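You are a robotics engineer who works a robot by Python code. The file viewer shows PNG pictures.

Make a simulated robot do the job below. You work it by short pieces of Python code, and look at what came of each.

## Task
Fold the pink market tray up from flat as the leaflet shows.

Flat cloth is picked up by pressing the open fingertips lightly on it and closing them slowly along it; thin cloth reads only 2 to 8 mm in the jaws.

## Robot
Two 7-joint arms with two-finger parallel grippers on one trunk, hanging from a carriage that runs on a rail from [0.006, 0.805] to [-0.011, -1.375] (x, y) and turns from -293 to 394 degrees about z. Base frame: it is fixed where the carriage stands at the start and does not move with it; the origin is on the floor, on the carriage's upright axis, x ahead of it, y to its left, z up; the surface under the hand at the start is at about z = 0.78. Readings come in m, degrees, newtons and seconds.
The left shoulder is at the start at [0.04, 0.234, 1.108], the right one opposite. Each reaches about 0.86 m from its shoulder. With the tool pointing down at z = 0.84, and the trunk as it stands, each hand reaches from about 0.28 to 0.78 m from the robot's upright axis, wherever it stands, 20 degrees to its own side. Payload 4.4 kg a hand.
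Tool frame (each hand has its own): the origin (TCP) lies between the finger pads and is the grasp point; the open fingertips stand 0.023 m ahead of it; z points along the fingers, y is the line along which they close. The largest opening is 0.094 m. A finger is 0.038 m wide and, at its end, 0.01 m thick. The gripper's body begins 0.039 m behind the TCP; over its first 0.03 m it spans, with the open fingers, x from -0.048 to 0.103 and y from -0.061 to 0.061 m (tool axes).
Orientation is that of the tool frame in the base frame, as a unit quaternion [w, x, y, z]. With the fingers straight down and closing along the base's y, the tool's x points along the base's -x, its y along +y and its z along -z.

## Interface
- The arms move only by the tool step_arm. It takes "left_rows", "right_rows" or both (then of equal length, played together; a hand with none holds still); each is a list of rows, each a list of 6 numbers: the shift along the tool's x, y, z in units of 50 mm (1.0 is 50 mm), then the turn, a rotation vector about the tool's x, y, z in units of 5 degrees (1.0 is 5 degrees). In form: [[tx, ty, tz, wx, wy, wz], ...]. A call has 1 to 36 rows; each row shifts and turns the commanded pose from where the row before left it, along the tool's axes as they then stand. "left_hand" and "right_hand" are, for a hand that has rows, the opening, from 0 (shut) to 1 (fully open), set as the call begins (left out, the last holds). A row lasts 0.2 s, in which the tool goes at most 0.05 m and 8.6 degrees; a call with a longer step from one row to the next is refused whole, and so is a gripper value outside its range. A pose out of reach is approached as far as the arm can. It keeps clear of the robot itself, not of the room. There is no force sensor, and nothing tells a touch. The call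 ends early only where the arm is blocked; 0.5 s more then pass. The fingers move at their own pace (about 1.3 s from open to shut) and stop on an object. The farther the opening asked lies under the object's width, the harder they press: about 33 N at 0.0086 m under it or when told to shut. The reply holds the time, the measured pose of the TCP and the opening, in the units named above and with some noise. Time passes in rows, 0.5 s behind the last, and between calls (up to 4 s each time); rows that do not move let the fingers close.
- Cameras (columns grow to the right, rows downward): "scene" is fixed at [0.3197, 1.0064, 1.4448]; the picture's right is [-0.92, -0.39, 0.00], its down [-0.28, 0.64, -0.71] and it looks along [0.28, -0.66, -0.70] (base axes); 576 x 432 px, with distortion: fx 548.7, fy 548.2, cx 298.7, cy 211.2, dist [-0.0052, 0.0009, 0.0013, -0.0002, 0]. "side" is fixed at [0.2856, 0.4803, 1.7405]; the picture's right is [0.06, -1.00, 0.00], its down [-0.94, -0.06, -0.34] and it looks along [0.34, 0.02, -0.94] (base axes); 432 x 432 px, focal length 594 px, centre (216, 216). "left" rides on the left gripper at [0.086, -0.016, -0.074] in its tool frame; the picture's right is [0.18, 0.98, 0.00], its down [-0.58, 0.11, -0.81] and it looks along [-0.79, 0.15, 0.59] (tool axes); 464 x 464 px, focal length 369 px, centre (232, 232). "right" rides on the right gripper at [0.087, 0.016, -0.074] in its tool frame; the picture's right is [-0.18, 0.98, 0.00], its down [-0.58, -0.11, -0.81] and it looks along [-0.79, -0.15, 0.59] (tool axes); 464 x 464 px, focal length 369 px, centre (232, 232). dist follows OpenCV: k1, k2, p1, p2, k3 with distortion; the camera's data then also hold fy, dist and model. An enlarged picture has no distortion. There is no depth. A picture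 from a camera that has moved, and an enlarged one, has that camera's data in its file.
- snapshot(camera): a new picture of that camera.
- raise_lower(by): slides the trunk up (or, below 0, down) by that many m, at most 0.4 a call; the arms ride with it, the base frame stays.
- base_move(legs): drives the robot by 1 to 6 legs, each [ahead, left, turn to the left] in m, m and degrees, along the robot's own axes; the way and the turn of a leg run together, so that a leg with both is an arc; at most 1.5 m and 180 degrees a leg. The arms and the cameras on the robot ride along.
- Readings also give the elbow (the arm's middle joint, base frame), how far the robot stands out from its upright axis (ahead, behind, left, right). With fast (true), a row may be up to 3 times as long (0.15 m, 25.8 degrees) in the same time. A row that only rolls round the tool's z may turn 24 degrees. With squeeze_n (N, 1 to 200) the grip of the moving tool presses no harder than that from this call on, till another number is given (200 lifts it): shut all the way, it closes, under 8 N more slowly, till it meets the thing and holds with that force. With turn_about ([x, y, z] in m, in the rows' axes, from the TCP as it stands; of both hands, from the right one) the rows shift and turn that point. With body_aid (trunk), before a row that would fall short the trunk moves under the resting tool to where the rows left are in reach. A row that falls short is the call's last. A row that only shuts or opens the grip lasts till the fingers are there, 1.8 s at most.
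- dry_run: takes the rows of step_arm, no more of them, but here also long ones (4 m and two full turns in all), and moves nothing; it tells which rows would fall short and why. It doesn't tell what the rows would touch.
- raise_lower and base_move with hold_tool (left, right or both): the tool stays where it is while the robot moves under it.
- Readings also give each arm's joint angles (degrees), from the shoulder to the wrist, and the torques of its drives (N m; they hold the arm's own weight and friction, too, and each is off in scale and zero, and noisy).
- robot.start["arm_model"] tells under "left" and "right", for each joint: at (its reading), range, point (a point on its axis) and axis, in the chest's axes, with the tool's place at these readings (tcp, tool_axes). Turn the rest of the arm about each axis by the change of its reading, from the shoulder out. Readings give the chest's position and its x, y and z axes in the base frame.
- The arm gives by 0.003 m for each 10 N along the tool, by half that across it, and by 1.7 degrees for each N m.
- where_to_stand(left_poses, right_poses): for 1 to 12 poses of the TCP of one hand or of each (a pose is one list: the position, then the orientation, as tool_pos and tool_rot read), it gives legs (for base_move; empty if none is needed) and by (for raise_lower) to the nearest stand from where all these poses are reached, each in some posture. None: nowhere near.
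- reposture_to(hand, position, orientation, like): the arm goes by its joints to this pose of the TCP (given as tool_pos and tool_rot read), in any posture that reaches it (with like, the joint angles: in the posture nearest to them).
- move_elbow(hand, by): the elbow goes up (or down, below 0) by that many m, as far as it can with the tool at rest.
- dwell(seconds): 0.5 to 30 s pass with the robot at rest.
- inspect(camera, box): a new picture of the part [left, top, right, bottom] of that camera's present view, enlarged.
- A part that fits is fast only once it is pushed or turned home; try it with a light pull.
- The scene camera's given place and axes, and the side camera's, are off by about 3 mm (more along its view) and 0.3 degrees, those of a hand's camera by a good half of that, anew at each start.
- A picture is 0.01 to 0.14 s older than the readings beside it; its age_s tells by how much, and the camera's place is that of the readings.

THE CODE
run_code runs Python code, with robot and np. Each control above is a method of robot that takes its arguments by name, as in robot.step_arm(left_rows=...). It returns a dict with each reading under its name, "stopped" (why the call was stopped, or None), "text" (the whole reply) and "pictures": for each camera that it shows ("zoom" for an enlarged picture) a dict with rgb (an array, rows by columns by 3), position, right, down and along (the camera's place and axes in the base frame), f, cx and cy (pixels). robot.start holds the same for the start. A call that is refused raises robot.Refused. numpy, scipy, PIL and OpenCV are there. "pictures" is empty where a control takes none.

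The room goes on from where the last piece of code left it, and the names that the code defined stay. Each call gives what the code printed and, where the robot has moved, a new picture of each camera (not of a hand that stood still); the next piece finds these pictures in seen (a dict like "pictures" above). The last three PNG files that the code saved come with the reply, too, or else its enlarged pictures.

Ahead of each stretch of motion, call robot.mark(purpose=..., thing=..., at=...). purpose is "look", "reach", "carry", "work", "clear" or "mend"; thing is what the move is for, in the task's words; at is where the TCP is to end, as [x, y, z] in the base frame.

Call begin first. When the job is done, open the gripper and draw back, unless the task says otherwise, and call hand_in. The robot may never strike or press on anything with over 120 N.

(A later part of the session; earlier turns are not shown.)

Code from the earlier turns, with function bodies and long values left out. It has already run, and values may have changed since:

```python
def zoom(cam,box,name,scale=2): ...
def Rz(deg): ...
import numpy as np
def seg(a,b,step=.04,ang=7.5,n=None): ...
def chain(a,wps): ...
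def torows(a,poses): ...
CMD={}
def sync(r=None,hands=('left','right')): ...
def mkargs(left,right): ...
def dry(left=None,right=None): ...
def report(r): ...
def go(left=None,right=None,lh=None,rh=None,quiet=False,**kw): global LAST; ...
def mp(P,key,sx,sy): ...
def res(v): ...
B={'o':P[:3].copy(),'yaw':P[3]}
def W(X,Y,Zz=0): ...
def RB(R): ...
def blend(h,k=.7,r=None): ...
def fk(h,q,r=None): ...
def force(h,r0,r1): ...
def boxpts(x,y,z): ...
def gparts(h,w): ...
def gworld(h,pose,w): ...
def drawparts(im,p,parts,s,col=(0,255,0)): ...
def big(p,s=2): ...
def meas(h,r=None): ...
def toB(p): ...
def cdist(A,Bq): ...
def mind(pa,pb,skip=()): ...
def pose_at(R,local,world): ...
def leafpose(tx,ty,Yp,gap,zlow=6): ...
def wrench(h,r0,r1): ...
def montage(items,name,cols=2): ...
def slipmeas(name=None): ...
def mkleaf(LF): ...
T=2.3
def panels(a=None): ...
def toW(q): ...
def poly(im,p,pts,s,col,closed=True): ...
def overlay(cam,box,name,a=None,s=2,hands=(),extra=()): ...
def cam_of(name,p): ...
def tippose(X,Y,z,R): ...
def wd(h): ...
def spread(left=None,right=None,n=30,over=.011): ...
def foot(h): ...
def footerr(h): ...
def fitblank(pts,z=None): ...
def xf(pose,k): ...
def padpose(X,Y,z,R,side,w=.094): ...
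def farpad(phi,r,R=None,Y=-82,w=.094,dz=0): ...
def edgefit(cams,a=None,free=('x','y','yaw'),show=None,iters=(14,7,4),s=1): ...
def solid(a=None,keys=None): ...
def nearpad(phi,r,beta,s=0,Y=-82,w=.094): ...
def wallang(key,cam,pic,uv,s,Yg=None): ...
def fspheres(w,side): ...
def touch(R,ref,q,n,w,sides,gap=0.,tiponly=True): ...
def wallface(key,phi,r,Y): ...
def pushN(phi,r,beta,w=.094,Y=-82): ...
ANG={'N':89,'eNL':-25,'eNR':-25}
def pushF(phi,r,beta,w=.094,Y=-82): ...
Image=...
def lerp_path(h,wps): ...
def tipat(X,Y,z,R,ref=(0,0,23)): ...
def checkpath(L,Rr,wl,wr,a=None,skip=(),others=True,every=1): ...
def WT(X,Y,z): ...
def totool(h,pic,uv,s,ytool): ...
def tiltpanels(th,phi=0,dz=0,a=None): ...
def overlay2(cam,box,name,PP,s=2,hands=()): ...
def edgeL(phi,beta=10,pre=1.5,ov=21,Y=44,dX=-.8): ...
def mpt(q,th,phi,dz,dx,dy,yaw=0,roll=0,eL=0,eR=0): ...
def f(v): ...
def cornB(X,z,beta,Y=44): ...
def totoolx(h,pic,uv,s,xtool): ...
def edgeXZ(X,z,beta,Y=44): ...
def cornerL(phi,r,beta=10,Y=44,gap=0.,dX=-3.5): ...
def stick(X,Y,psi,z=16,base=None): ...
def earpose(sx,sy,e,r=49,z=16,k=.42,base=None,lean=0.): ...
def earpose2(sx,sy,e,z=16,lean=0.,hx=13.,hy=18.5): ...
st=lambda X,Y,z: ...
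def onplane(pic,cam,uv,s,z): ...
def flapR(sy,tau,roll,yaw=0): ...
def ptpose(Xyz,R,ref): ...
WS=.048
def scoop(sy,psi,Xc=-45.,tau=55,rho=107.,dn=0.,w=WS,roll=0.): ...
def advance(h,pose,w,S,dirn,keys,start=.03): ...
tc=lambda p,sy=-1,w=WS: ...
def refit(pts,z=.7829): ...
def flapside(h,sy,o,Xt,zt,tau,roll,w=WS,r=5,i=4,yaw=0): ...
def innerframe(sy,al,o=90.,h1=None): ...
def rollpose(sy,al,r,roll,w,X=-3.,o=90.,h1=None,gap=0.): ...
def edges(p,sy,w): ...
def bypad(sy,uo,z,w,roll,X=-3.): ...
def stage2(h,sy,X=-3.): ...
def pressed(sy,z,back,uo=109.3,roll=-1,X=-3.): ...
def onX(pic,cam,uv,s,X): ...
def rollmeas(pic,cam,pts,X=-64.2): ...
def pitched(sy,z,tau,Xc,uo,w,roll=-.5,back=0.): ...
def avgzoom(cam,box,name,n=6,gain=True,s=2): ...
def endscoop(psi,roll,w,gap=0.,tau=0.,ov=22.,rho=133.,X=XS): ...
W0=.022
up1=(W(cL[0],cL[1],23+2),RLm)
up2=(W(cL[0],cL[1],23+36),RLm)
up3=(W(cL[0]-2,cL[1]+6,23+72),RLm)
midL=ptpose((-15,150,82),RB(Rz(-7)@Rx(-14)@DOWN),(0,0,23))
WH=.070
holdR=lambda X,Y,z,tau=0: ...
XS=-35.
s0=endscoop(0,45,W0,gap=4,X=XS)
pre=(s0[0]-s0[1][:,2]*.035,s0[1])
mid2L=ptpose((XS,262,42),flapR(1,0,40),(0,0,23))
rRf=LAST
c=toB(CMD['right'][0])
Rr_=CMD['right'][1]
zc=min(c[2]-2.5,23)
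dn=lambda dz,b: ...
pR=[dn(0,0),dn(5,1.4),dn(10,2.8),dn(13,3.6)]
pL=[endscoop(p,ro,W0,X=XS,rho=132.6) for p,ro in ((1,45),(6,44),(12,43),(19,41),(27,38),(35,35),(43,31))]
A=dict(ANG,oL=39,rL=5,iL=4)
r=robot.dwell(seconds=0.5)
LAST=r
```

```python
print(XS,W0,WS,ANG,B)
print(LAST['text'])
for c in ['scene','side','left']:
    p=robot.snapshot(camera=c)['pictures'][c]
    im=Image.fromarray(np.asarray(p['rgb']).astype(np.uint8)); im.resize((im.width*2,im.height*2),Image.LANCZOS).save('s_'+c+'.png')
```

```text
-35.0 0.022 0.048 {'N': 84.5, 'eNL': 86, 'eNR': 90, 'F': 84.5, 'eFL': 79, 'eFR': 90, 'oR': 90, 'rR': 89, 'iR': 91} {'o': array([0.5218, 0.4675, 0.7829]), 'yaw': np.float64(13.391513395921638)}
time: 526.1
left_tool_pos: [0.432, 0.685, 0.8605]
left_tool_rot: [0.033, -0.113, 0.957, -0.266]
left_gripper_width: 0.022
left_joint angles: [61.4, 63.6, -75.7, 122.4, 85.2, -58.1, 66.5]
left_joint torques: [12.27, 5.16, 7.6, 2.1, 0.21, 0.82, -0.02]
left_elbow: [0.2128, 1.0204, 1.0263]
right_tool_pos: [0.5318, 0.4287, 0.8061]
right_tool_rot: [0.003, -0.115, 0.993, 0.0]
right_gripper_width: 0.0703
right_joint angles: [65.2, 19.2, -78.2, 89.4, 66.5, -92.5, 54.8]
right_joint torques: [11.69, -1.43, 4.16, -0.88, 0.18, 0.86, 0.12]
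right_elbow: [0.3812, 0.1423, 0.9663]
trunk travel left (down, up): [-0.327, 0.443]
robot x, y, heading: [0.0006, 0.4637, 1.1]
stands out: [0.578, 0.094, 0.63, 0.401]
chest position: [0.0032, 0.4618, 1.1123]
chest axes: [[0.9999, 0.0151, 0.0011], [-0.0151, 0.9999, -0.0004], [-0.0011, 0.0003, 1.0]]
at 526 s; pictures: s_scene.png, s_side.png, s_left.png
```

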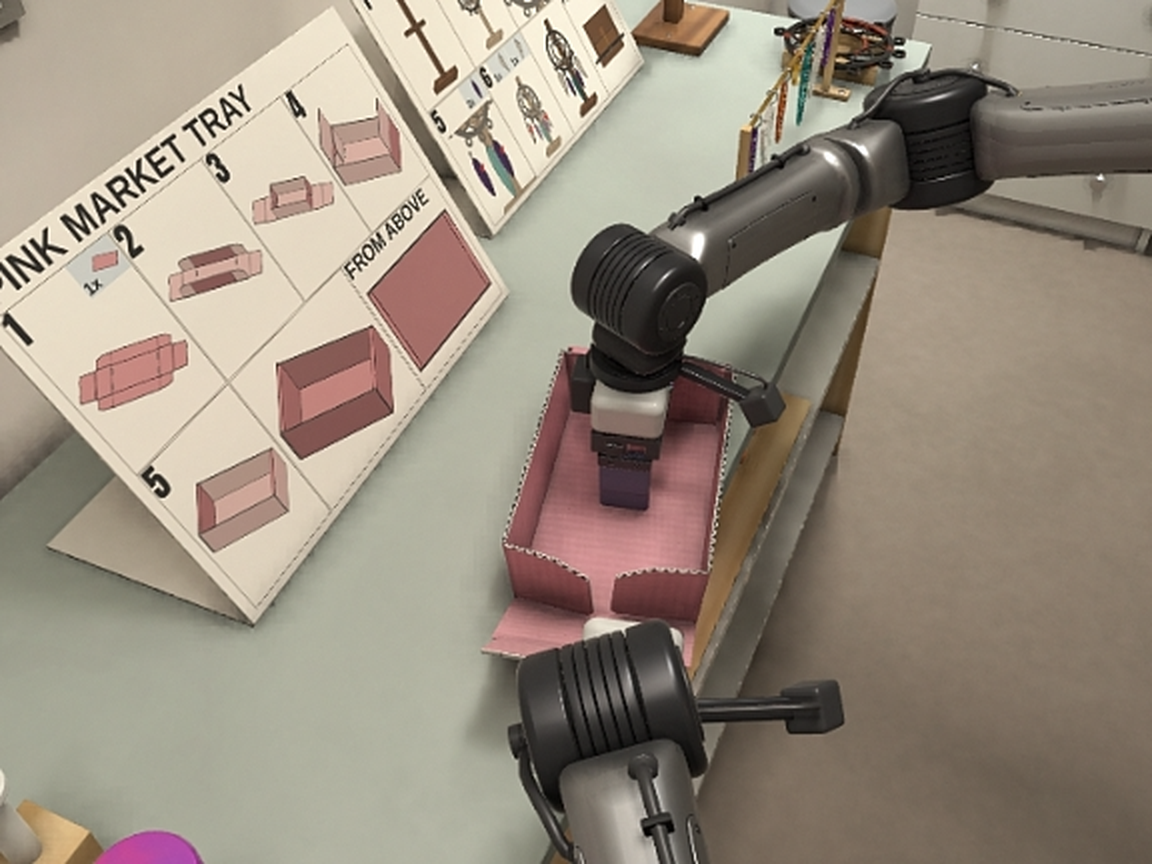

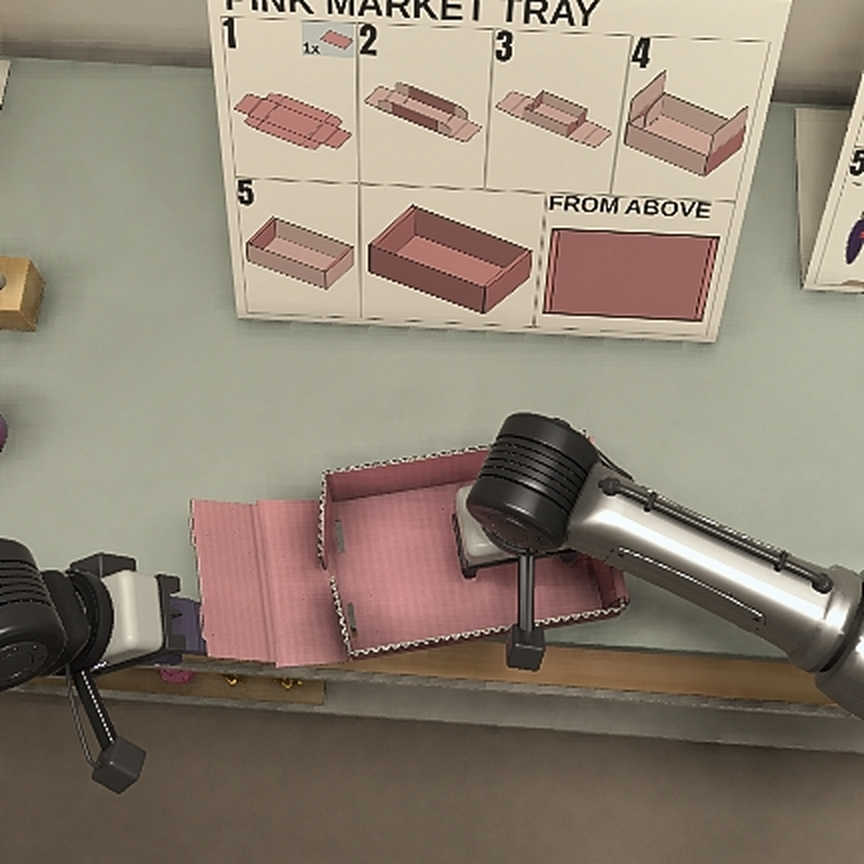

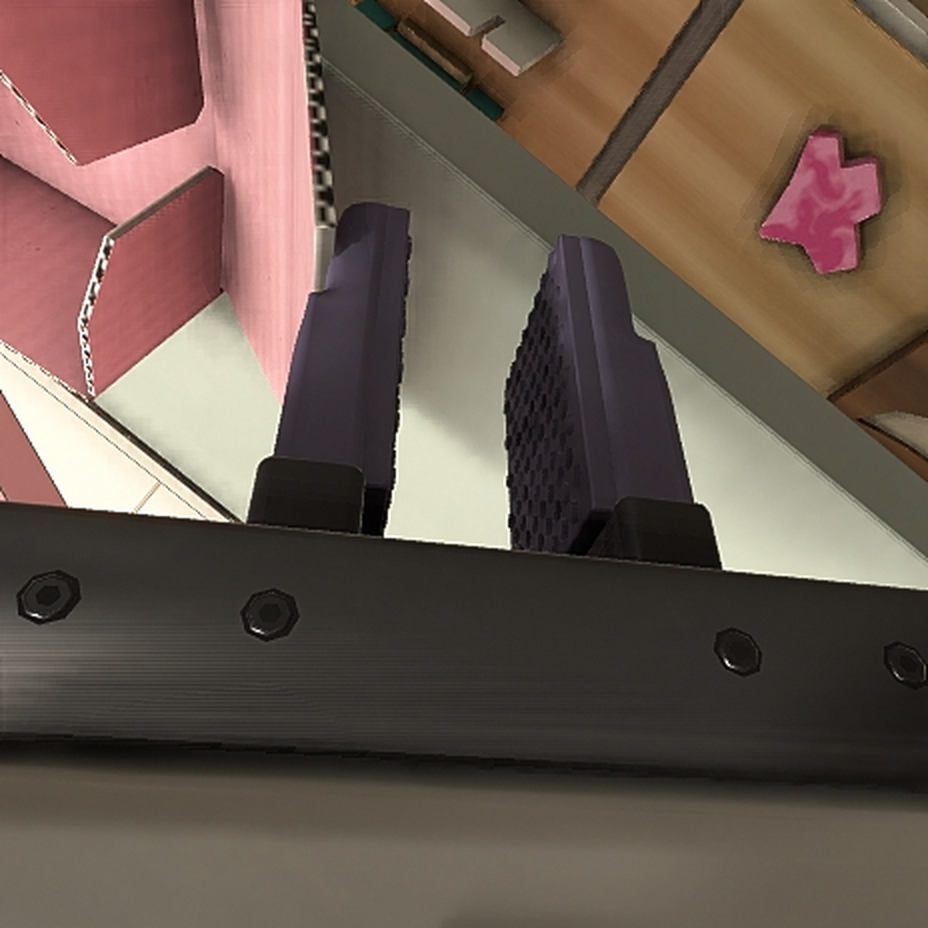

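```python
pm=meas('left'); pc=CMD['left']
def tp(p,ref): return np.round(toB(p[0]+p[1]@np.array(ref,float)/1000),1)
for nm,p in (('meas',pm),('cmd',pc)):
    print(nm,[tp(p,r) for r in [(0,-21,23),(0,-21,11),(0,-21,5),(0,-24.5,5),(0,-24.5,1),(0,21,23)]])
overlay('side',[60,220,200,360],'o1',a={**ANG,'oL':35,'rL':3,'iL':3},hands=('left',))
zoom('left',[110,70,230,190],'l1');
```

```text
meas [array([-36.9, 202.6,  68.7]), array([-37. , 208.8,  79. ]), array([-37. , 211.9,  84.2]), array([-37. , 208.9,  86. ]), array([-37. , 210.9,  89.4]), array([-36.9, 238.5,  47.1])]
cmd [array([-35. , 197.4,  68. ]), array([-35. , 203.6,  78.3]), array([-35. , 206.6,  83.4]), array([-35. , 203.6,  85.2]), array([-35. , 205.7,  88.7]), array([-35. , 233.4,  46.4])]
at 526 s; pictures: o1.png, l1.png
```

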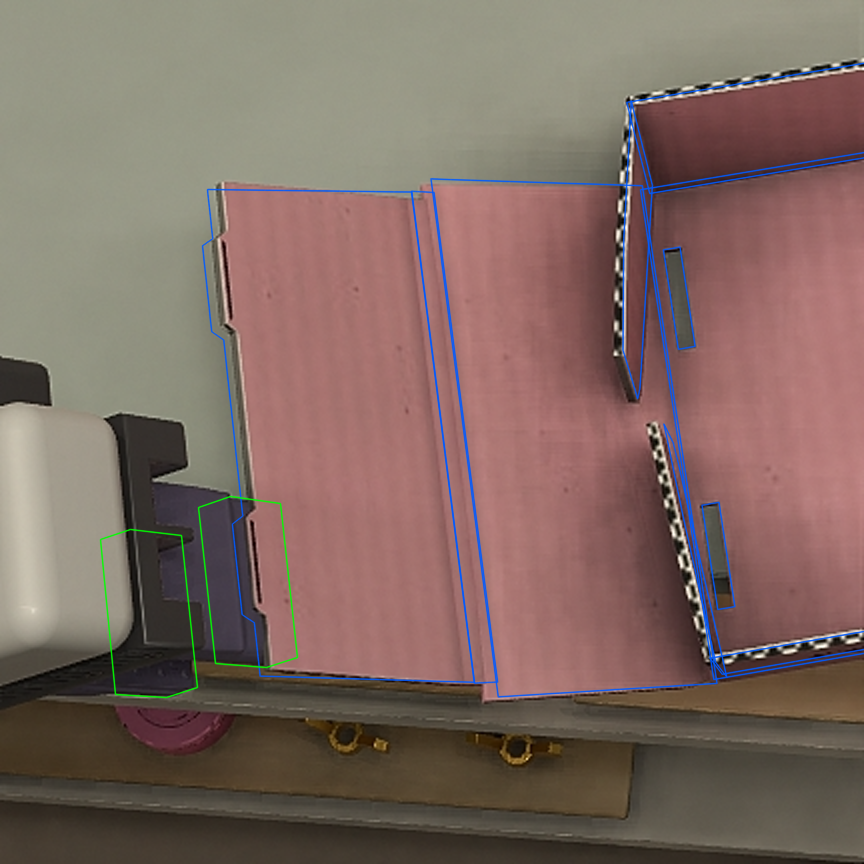

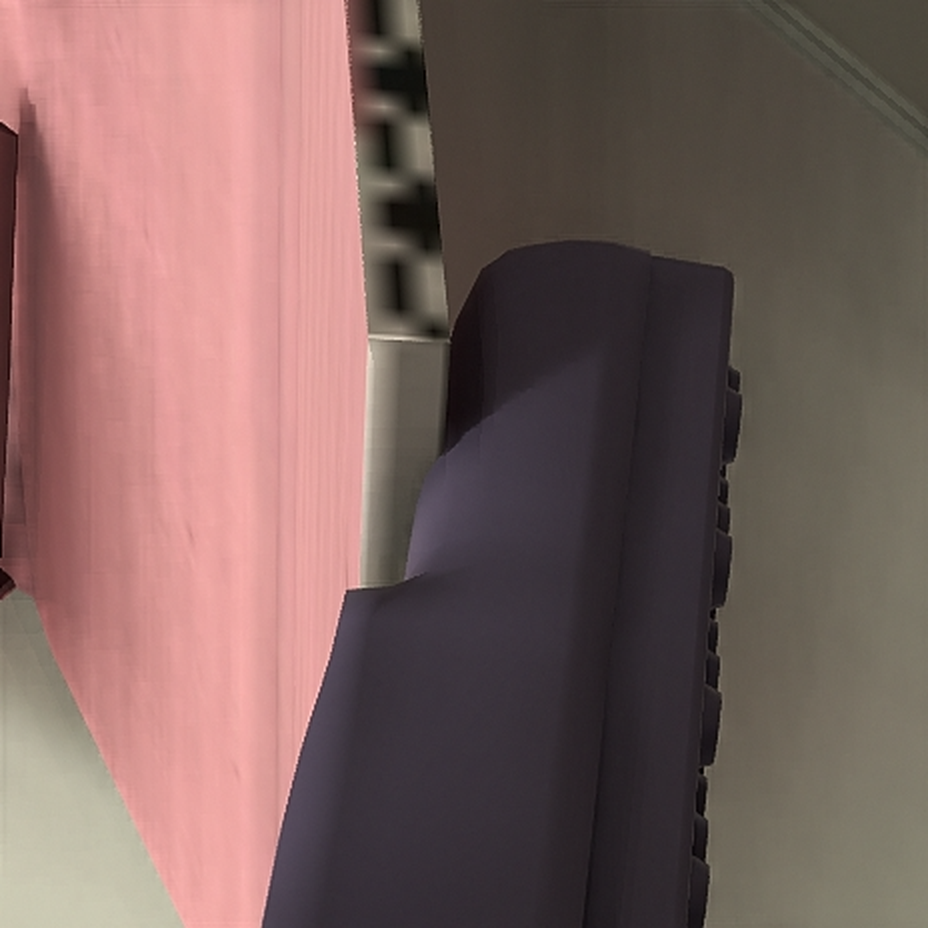

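```python
for uv in [(368,341),(448,341)]:
    print(uv,onX('l1','left',uv,2,-60.8))
for uv in [(346,592),(412,580)]:
    print('step',uv,onX('l1','left',uv,2,-56))
for uv in [(730,270),(560,241)]:
    print('tip',uv,onX('l1','left',uv,2,-56))
for uv,X in [((226,183),60.8),((421,186),67.9),((484,701),-67.9),((270,668),-60.8)]:
    print('side',uv,onX('o1','side',uv,2,X))
```

```text
(368, 341) [-60.8  207.23  83.28]
(448, 341) [-60.8  209.16  81.34]
step (346, 592) [-56.   211.2   89.44]
step (412, 580) [-56.   212.46  87.43]
tip (730, 270) [-56.   210.64  64.75]
tip (560, 241) [-56.   204.88  68.08]
side (226, 183) [ 60.8  205.    82.37]
side (421, 186) [ 67.9  162.76  31.43]
side (484, 701) [-67.9  163.39  33.38]
side (270, 668) [-60.8  206.41  87.37]
at 526 s; pictures: none, as the robot has not moved
```

```python
blend('left',.8)
def lean(sy,o,al,r,roll,tau,w,Xs=-22.,gap=0.,h1=None):
    """the inner finger's far back corner on the inner wall, r from the roll"""
    H2,d,n=innerframe(sy,al,o,h1); R=flapR(sy,tau,roll); side=-sy
    to3=lambda v:np.array([0,sy*v[0],v[1]])
    q=toW(to3(H2+r*d+T/2*n)+[Xs,0,0]); n3=Rz(B['yaw'])@to3(n)
    return touch(R,(-15,side*(w*500+6),19),q,n3,w,(side,),gap=gap)
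W1=.058
pA=[lean(1,o,al,r,ro,0,W0) for o,al,r,ro in [(37,17,51.5,31),(42,17.5,51,31),(47,18,50,31),(52,19,49,30)]]
specB=[(61,20,46.5,28.5,0),(63,20,45.8,27.5,-1.5),(66,20,44.8,25.5,-3.5),(70,20.5,43.5,23,-6),(74,21,42.5,20.5,-9),(78,21,42,18,-12),(82,21.5,41.5,15.5,-14.5),(85,22,41,13.5,-16.5),(87,22,41,12,-18)]
pB=[lean(1,o,al,r,ro,ta,W1) for o,al,r,ro,ta in specB]
print('now',np.round(toB(CMD['left'][0]),1), tp(CMD['left'],(-15,-17,19)))
for p in pA: print(np.round(toB(p[0]),1),tp(p,(-15,-17,19)))
for p in pB: print(np.round(toB(p[0]),1),tp(p,(-15,-35,19)))
dry(pA+pB)
checkpath(pB,None,W1,.07,skip=('oL','rL','iL'),every=2)
```

```text
now [-36.6 231.4  77.5] [-21.6 207.   70. ]
[-37.  222.1  88.3] [-22.  197.7  80.7]
[-37.  214.   95.7] [-22.  189.6  88.1]
[-37.  205.  101.8] [-22.  180.7  94.3]
[-37.  195.1 107.7] [-22.  170.9  99.7]
[-37.  192.9 106.1] [-22.  153.1 106.1]
[-36.5 189.2 108. ] [-22.  149.2 107. ]
[-35.8 183.6 110.9] [-22.  143.4 108. ]
[-34.9 175.5 114.1] [-22.  135.3 109. ]
[-33.8 167.4 117.2] [-22.  127.2 109.6]
[-32.7 159.5 120.1] [-22.  119.5 110.2]
[-31.8 151.1 122.3] [-22.  111.5 110.3]
[-31.  144.7 123.5] [-22.  105.4 109.8]
[-30.4 140.5 124.6] [-22.  101.5 109.6]
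every row is in reach
0 LR (np.float64(142.5), 'tipm', 'grey') L-blank (np.float64(58.6), 'tipm', 'eNL') R-blank (np.float64(0.1), 'tipp', 'base') L-obs (np.float64(165.3), 'bottle') R-obs (np.float64(160.3), 'leaf')
2 LR (np.float64(132.9), 'tipm', 'grey') L-blank (np.float64(54.9), 'tipm', 'eNL') R-blank (np.float64(0.1), 'tipp', 'base') L-obs (np.float64(166.8), 'bottle') R-obs (np.float64(160.3), 'leaf')
4 LR (np.float64(116.8), 'tipm', 'grey') L-blank (np.float64(50.1), 'tipm', 'eNL') R-blank (np.float64(0.1), 'tipp', 'base') L-obs (np.float64(175.7), 'bottle') R-obs (np.float64(160.3), 'leaf')
6 LR (np.float64(99.4), 'low', 'wrist') L-blank (np.float64(47.0), 'tipm', 'eNL') R-blank (np.float64(0.1), 'tipp', 'base') L-obs (np.float64(189.9), 'bottle') R-obs (np.float64(160.3), 'leaf')
8 LR (np.float64(86.5), 'low', 'wrist') L-blank (np.float64(46.1), 'tipm', 'eNL') R-blank (np.float64(0.1), 'tipp', 'base') L-obs (np.float64(200.0), 'bottle') R-obs (np.float64(160.3), 'leaf')
at 526 s; pictures: scene, side
```

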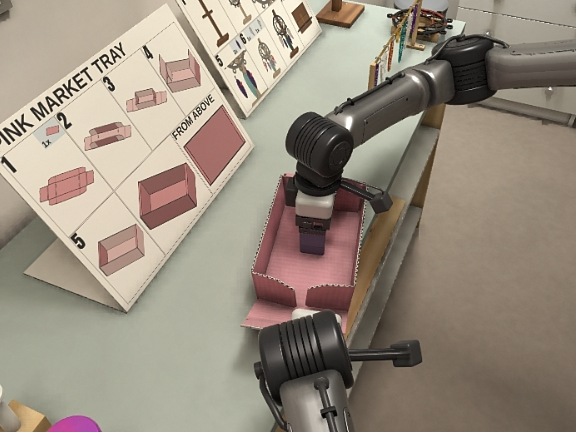

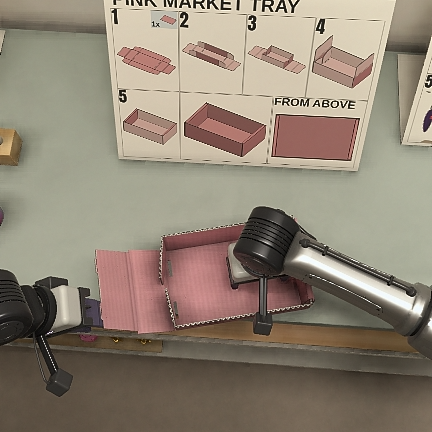

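```python
robot.mark(purpose='work',thing='left end flap of the pink market tray',at=[float(x) for x in pB[-1][0]])
r=go(pA,None)
overlay('side',[80,220,220,360],'o1',a={**ANG,'oL':52,'rL':10,'iL':9},hands=('left',))
zoom('left',[60,20,240,200],'l1');
```

```text
left pos [0.4408 0.6469 0.8888] err mm [ 0.1 -1.8 -1.8] deg [-0.02  0.14  0.01] w 0.0221 q [65.2, 57.7, -74.6, 122.8, 84.0, -63.2, 73.8]
right pos [0.5318 0.4287 0.8061] err mm [ 3.4 -2.1 13.2] deg [-0.07 -0.17 -0.04] w 0.0703 q [65.2, 19.2, -78.2, 89.4, 66.5, -92.5, 54.8]
at 528 s; pictures: scene, left, side, o1.png, l1.png
```

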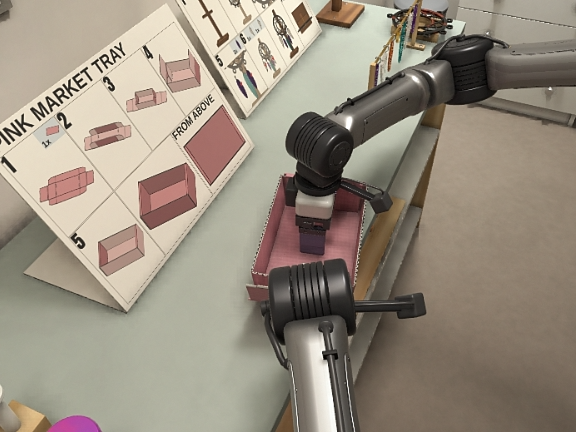

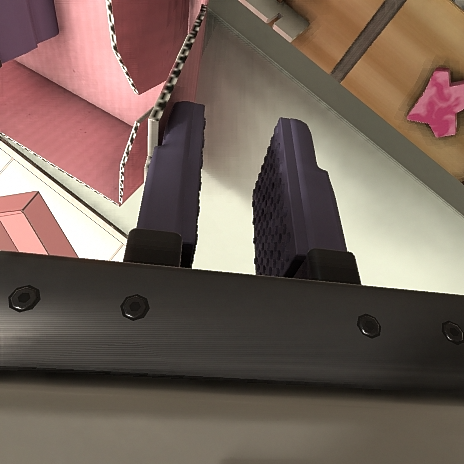

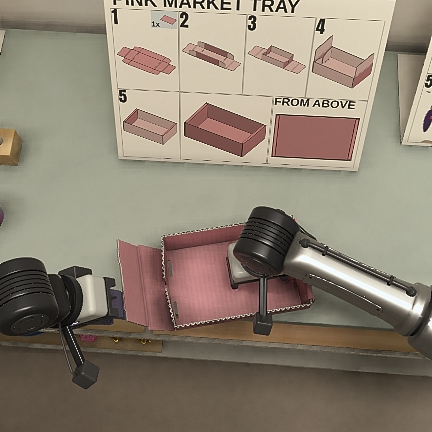

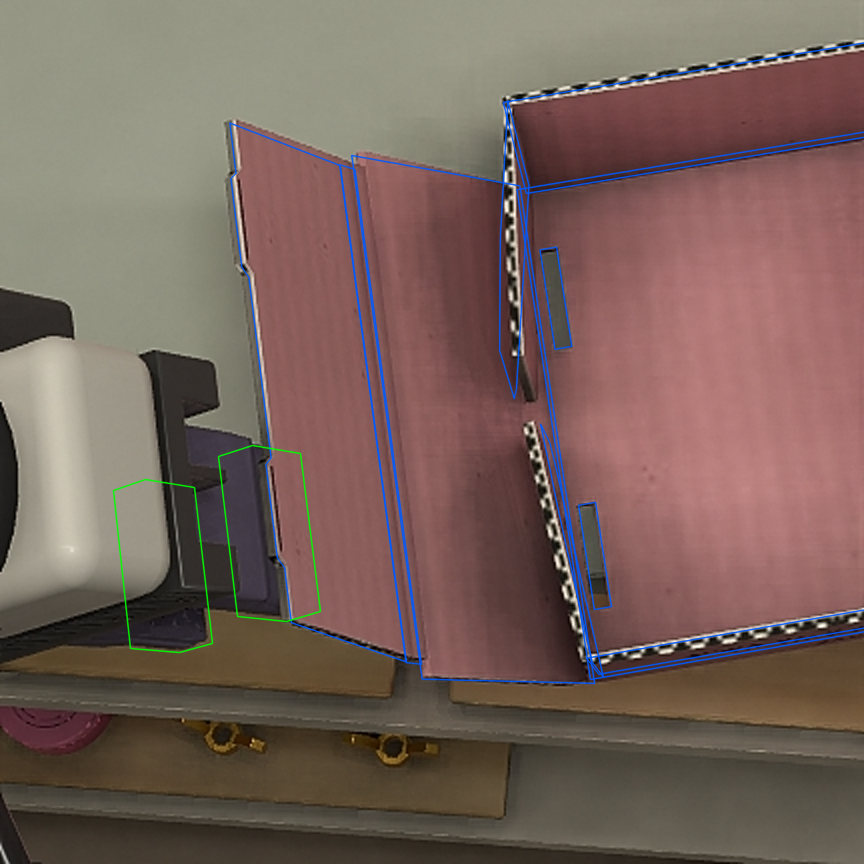

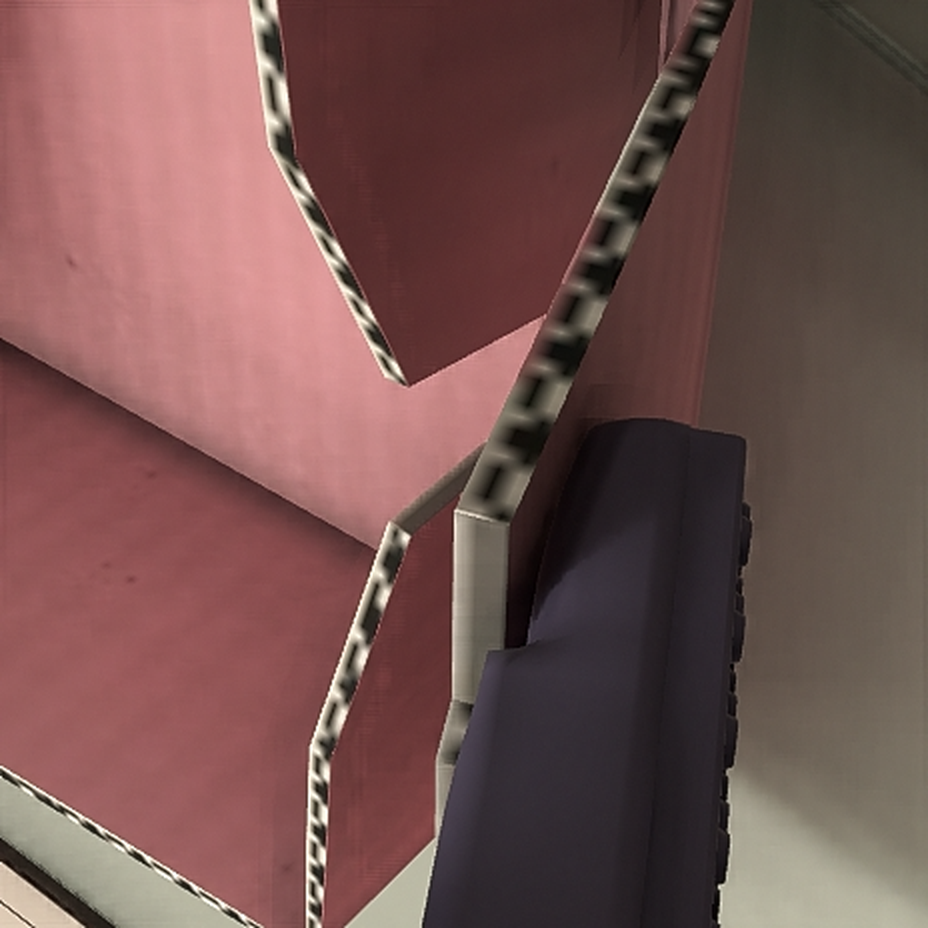

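```python
blend('left',.4)
r=go(pB,None,lh=W1/.094)
overlay('side',[90,220,230,360],'o1',a={**ANG,'oL':87,'rL':11,'iL':11,'eFL':88,'eNL':88},hands=('left',))
zoom('left',[0,0,300,300],'l1');
overlay('scene',[220,210,400,390],'o2',a={**ANG,'oL':87,'rL':11,'iL':11,'eFL':88,'eNL':88},hands=('left',));
```

```text
left pos [0.4604 0.5938 0.9078] err mm [ 0.7 -3.3  0.3] deg [-0.03 -0.04  0.1 ] w 0.0579 q [75.4, 40.0, -79.2, 107.1, 99.9, -86.7, 76.4]
right pos [0.5318 0.4288 0.8061] err mm [ 3.4 -2.  13.2] deg [-0.07 -0.17 -0.04] w 0.0703 q [65.3, 19.2, -78.2, 89.4, 66.5, -92.5, 54.8]
at 530 s; pictures: scene, left, side, o1.png, l1.png, o2.png
```

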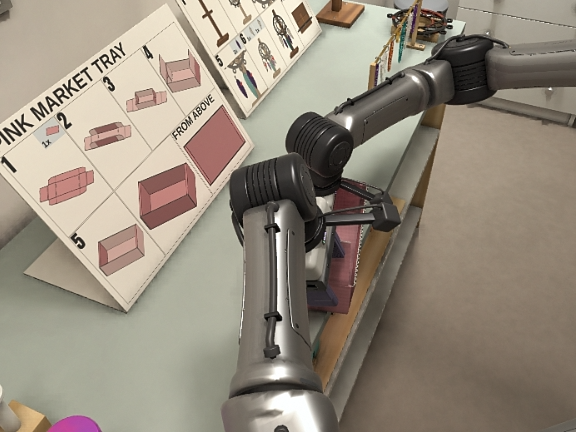

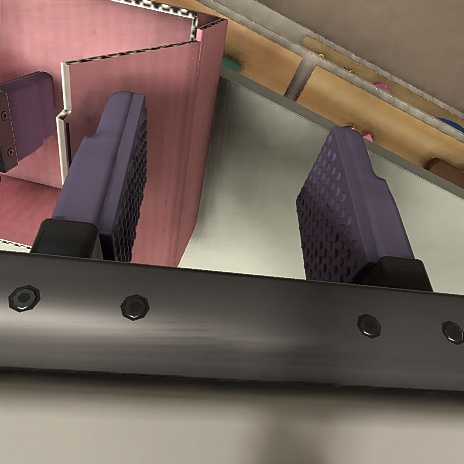

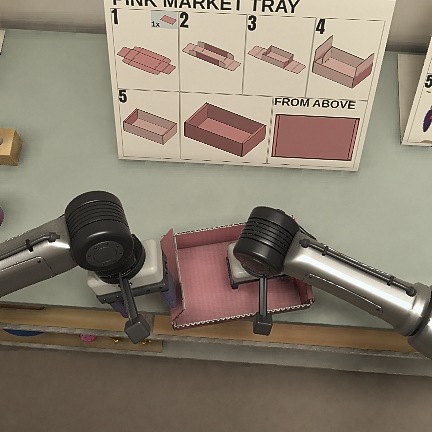

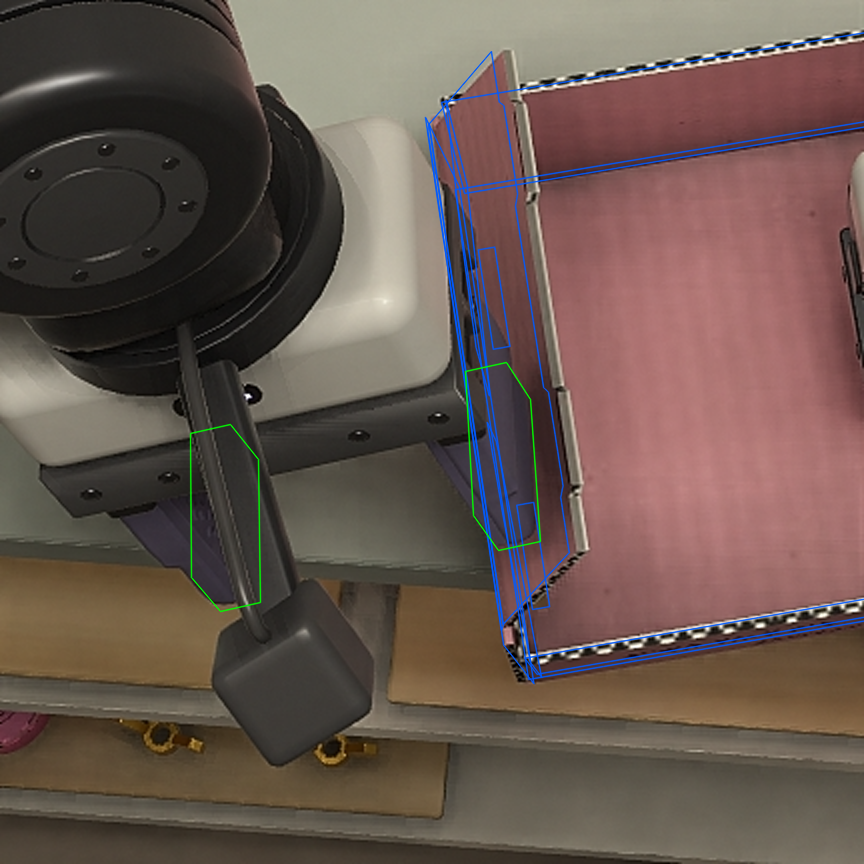

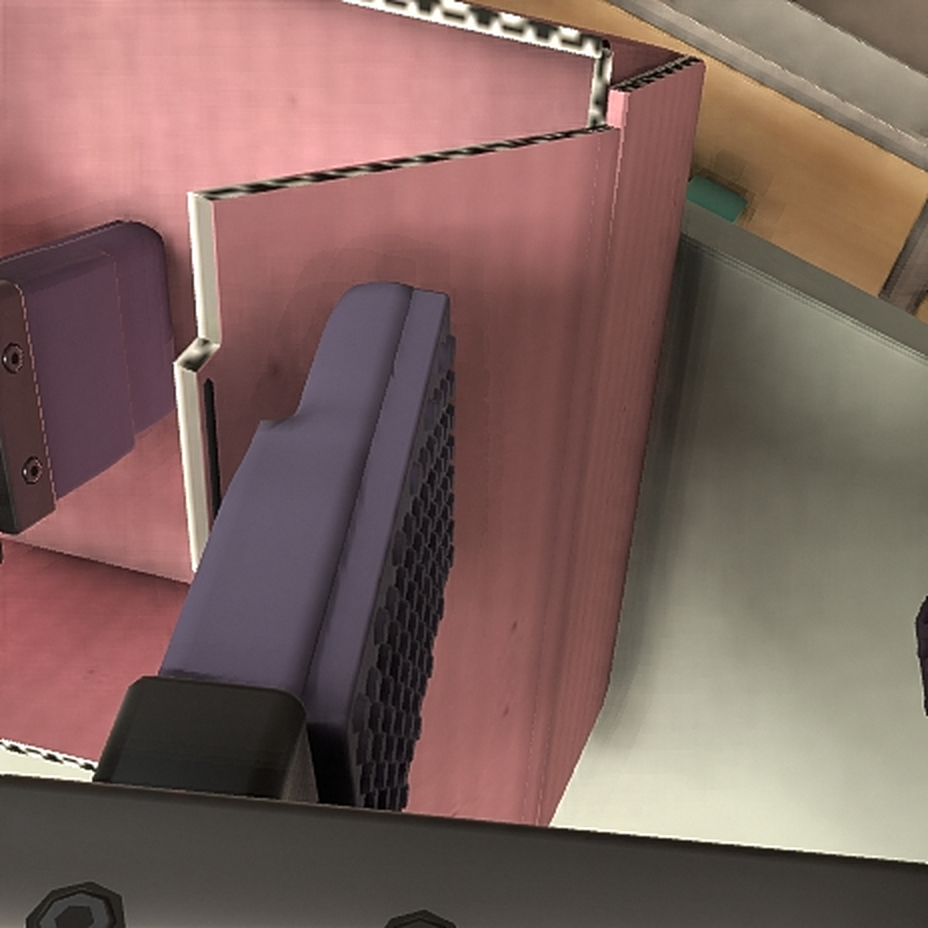

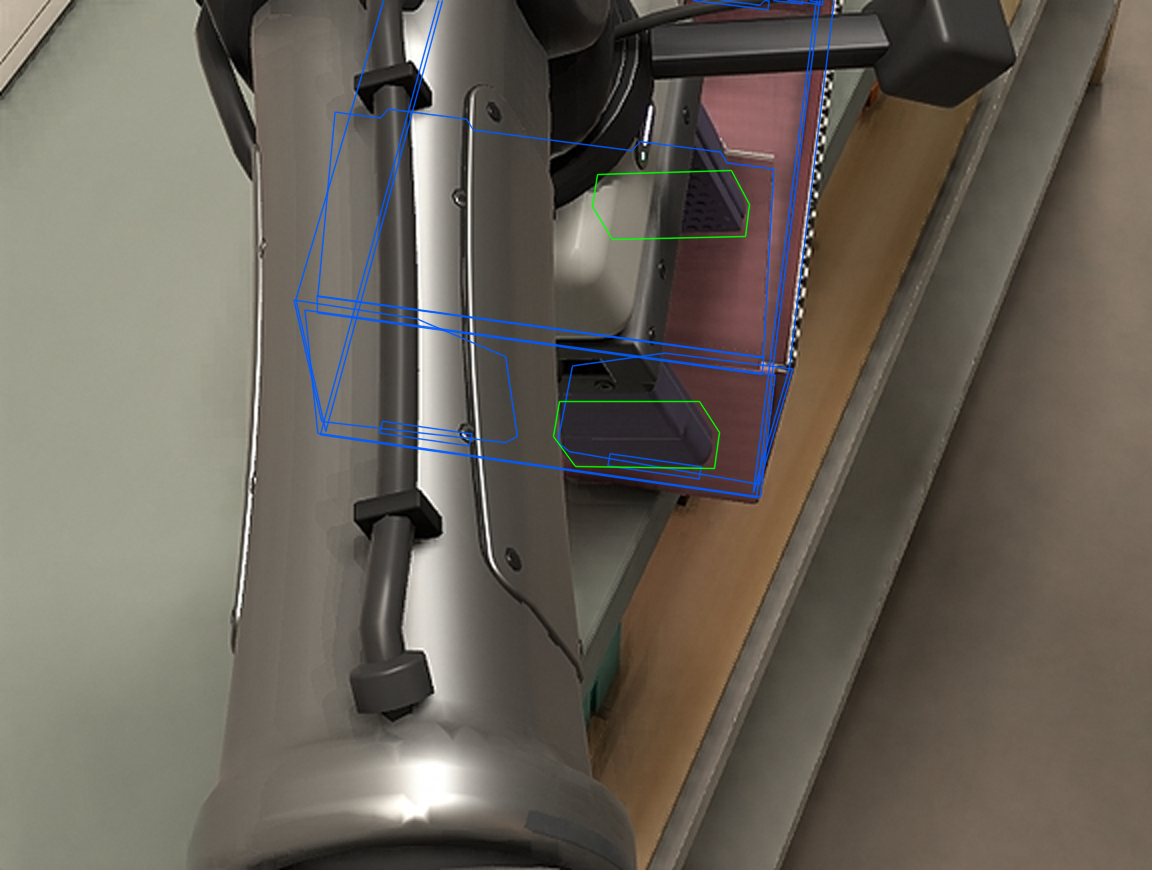

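```python
blend('left',.9)
print('H1',onX('l1','left',(619,91),2,-67.9),'H2',onX('l1','left',(607,128),2,-64.1),'end',onX('l1','left',(201,194),2,-60.8),'foot',onX('l1','left',(700,61),2,-67.9))
print('ear top',onX('l1','left',(603,52),2,-70), 'sphere',tp(meas('left'),(-15,-35,19)))
specC=[(33,42.3),(41,42.8),(49,43.3),(58,44),(67,44.7),(77,45),(86,44.5),(94,43.8),(101,43)]
pC=[lean(1,90,al,r,12,-18,W1) for al,r in specC]
print(np.round(toB(CMD['left'][0]),1))
for p in pC: print(np.round(toB(p[0]),1),tp(p,(-15,-35,19)),tp(p,(-19,-29,23)),tp(p,(-19,29,23)))
dry(pC)
checkpath(pC,None,W1,.07,a={**ANG,'oL':90,'eNL':90,'eFL':90},skip=('rL','iL'),every=2)
```

```text
H1 [-67.9  109.34  68.09] H2 [-64.1  109.15  71.81] end [-60.8   86.42 126.64] foot [-67.9  111.05  16.52]
ear top [-70.   103.24  52.24] sphere [-22.   98.2 110. ]
[-30.5 137.5 124.9]
[-30.4 125.8 122.2] [-22.   86.9 107.3] [-19.4  91.7 101.1] [-19.4 148.4  89.1]
[-30.4 119.9 119.5] [-22.   80.9 104.5] [-19.4  85.8  98.3] [-19.4 142.5  86.3]
[-30.4 114.3 115.8] [-22.   75.4 100.9] [-19.4  80.2  94.7] [-19.4 136.9  82.7]
[-30.4 108.5 111. ] [-22.   69.6  96. ] [-19.4  74.4  89.8] [-19.4 131.1  77.8]
[-30.4 103.5 105.1] [-22.   64.5  90.2] [-19.4  69.4  84. ] [-19.4 126.1  72. ]
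[-30.4  99.5  97.8] [-22.   60.5  82.9] [-19.4  65.3  76.7] [-19.4 122.1  64.6]
[-30.4  97.8  91.2] [-22.   58.8  76.3] [-19.4  63.6  70.1] [-19.4 120.4  58. ]
[-30.4  97.2  85.2] [-22.   58.3  70.3] [-19.4  63.1  64.1] [-19.4 119.8  52. ]
[-30.4  97.6  80. ] [-22.   58.6  65.1] [-19.4  63.5  58.9] [-19.4 120.2  46.9]
every row is in reach
0 LR (np.float64(72.6), 'low', 'wrist') L-blank (np.float64(41.0), 'tipm', 'oL') R-blank (np.float64(0.1), 'tipp', 'base') L-obs (np.float64(210.6), 'bottle') R-obs (np.float64(160.3), 'leaf')
2 LR (np.float64(62.7), 'grey', 'wrist') L-blank (np.float64(34.3), 'tipp', 'oL') R-blank (np.float64(0.1), 'tipp', 'base') L-obs (np.float64(218.1), 'bottle') R-obs (np.float64(160.3), 'leaf')
4 LR (np.float64(53.2), 'tipm', 'rail') L-blank (np.float64(19.5), 'tipp', 'oL') R-blank (np.float64(0.1), 'tipp', 'base') L-obs (np.float64(224.6), 'bottle') R-obs (np.float64(160.3), 'leaf')
6 LR (np.float64(45.4), 'tipm', 'rail') L-blank (np.float64(11.5), 'tipp', 'oL') R-blank (np.float64(0.1), 'tipp', 'base') L-obs (np.float64(226.9), 'bottle') R-obs (np.float64(160.3), 'leaf')
8 LR (np.float64(44.8), 'tipm', 'finp') L-blank (np.float64(11.3), 'tipp', 'oL') R-blank (np.float64(0.1), 'tipp', 'base') L-obs (np.float64(223.6), 'leaf') R-obs (np.float64(160.3), 'leaf')
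at 530 s; pictures: scene, side
```

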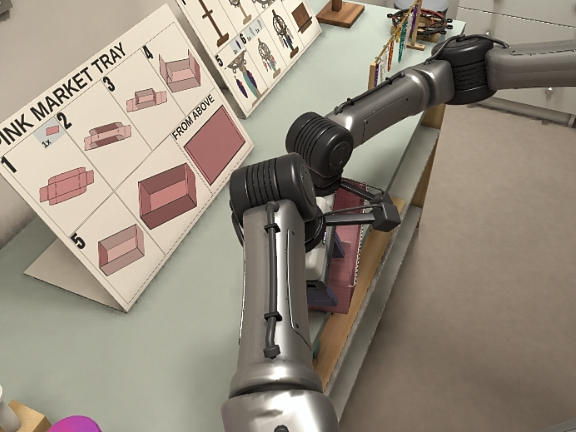

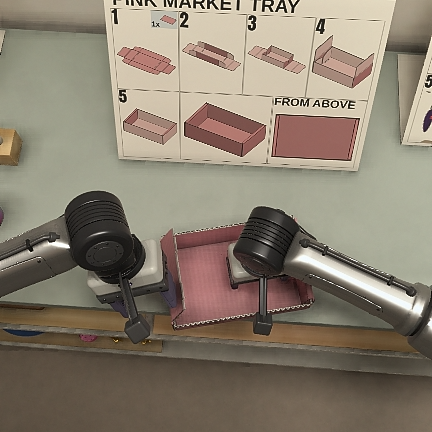

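```python
robot.mark(purpose='work',thing='left inner wall of the pink market tray',at=[float(x) for x in pC[-1][0]])
r=go(pC,None)
A2={**ANG,'oL':90,'rL':55,'iL':46,'eFL':90,'eNL':90}
overlay('side',[110,220,250,360],'o1',a=A2,hands=('left',))
overlay('left',[0,0,400,400],'l1',a=A2);
```

```text
left pos [0.4686 0.5543 0.8651] err mm [-1.1 -1.1  2.2] deg [-0.15 -0.06  0.  ] w 0.0582 q [71.9, 34.0, -81.3, 102.5, 95.0, -83.3, 76.8]
right pos [0.5319 0.4288 0.8061] err mm [ 3.5 -2.  13.2] deg [-0.07 -0.17 -0.04] w 0.0703 q [65.2, 19.2, -78.2, 89.4, 66.5, -92.5, 54.9]
at 533 s; pictures: scene, left, side, o1.png, l1.png
```

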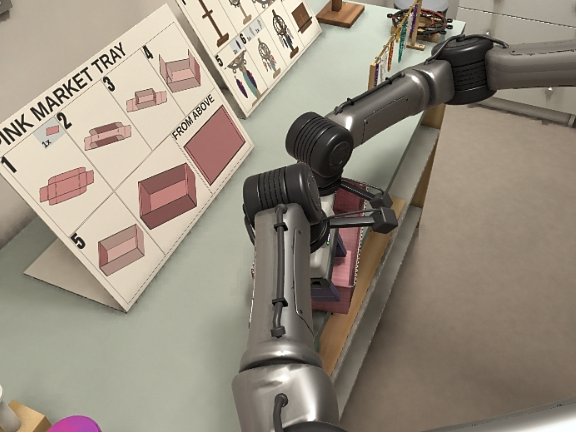

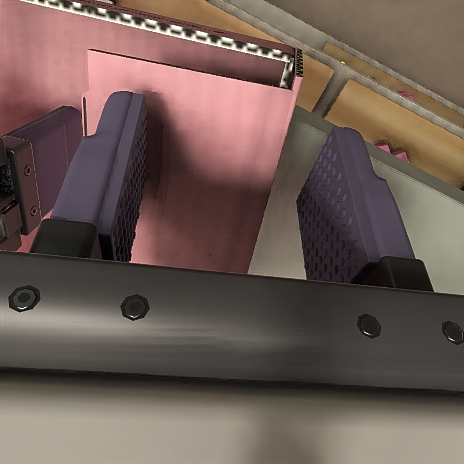

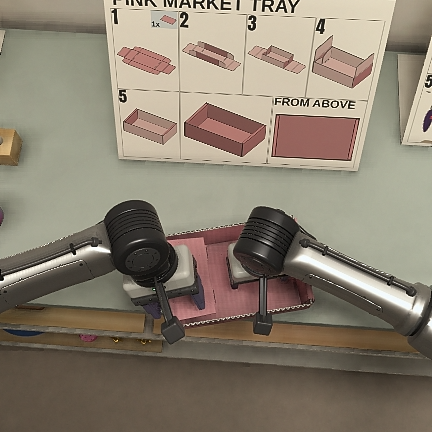

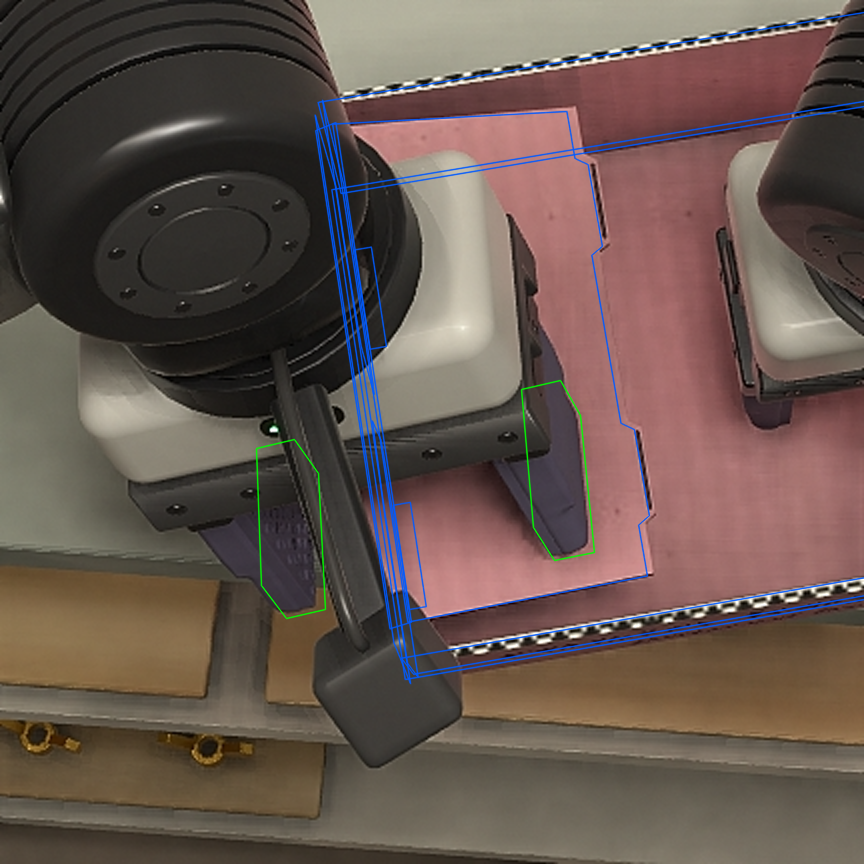

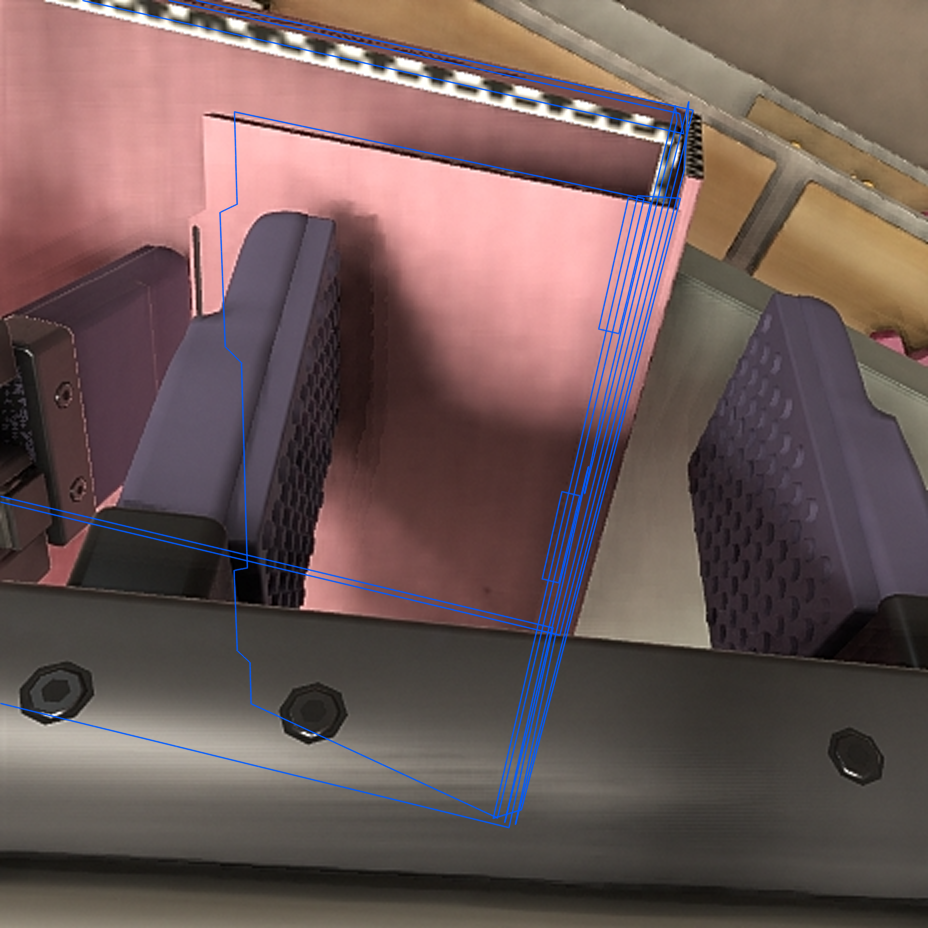

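```python
blend('left',.3)
XC=-19.6
def bypad2(uo,z,w,roll,tau=-18.,Xc=XC,back=0.):
    R=flapR(1,tau,roll); ui=uo-w*1000*np.cos(np.radians(roll))
    p,R=ptpose((Xc,ui,z),R,(-19,-w*500,23)); return (p+np.array([-back/1000,0,0]),R)
def edges2():
    w=wd('left'); m=meas('left'); return tp(m,(-19,-w*500,23)),tp(m,(-19,w*500,23))
steps=[(.045,[(113,53,11.5),(112,47,11),(111.5,41.5,10)]),
       (.033,[(111.2,36,8.5),(111,31,7),(111,26.5,6)]),
       (.0215,[(111,22.5,4.5),(111,19,3),(111,16.5,2)])]
allp=[bypad2(uo,z,w,ro) for w,rows in steps for uo,z,ro in rows]
d=robot.dry_run(**mkargs(allp,None)); print(d['text'])
print(mind(gworld('left',allp[-1],.0215),gworld('right',meas('right'),.07)))
if 'every row is in reach' in d['text']:
    robot.mark(purpose='work',thing='left inner wall of the pink market tray',at=[float(x) for x in allp[-1][0]])
    for w,rows in steps:
        r=go([bypad2(uo,z,w,ro) for uo,z,ro in rows],None,lh=w/.094,quiet=True)
        print(w,wd('left'),edges2(),'err',np.round((meas('left')[0]-CMD['left'][0])@Rz(B['yaw'])*1000,1))
        if r['stopped']: break
    A2={**ANG,'oL':90,'rL':70,'iL':95,'eFL':90,'eNL':90}
    overlay('side',[110,220,250,360],'o1',a=A2,hands=('left',))
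    zoom('left',[120,60,340,280],'l1');
```

```text
every row is in reach
(np.float64(36.9), 'wrist', 'wrist')
0.045 0.0454 (array([-19. ,  68.9,  42.2]), array([-18.7, 113.6,  34.3])) err [0.8 2.  0.7]
0.033 0.0336 (array([-20. ,  77.3,  26.7]), array([-20. , 110.7,  23.3])) err [-0.4 -0.7  0.2]
0.0215 0.0227 (array([-19.4,  88. ,  18.3]), array([-19.3, 110.7,  17.3])) err [ 0.2 -0.6  1.6]
at 535 s; pictures: scene, left, side, o1.png, l1.png
```

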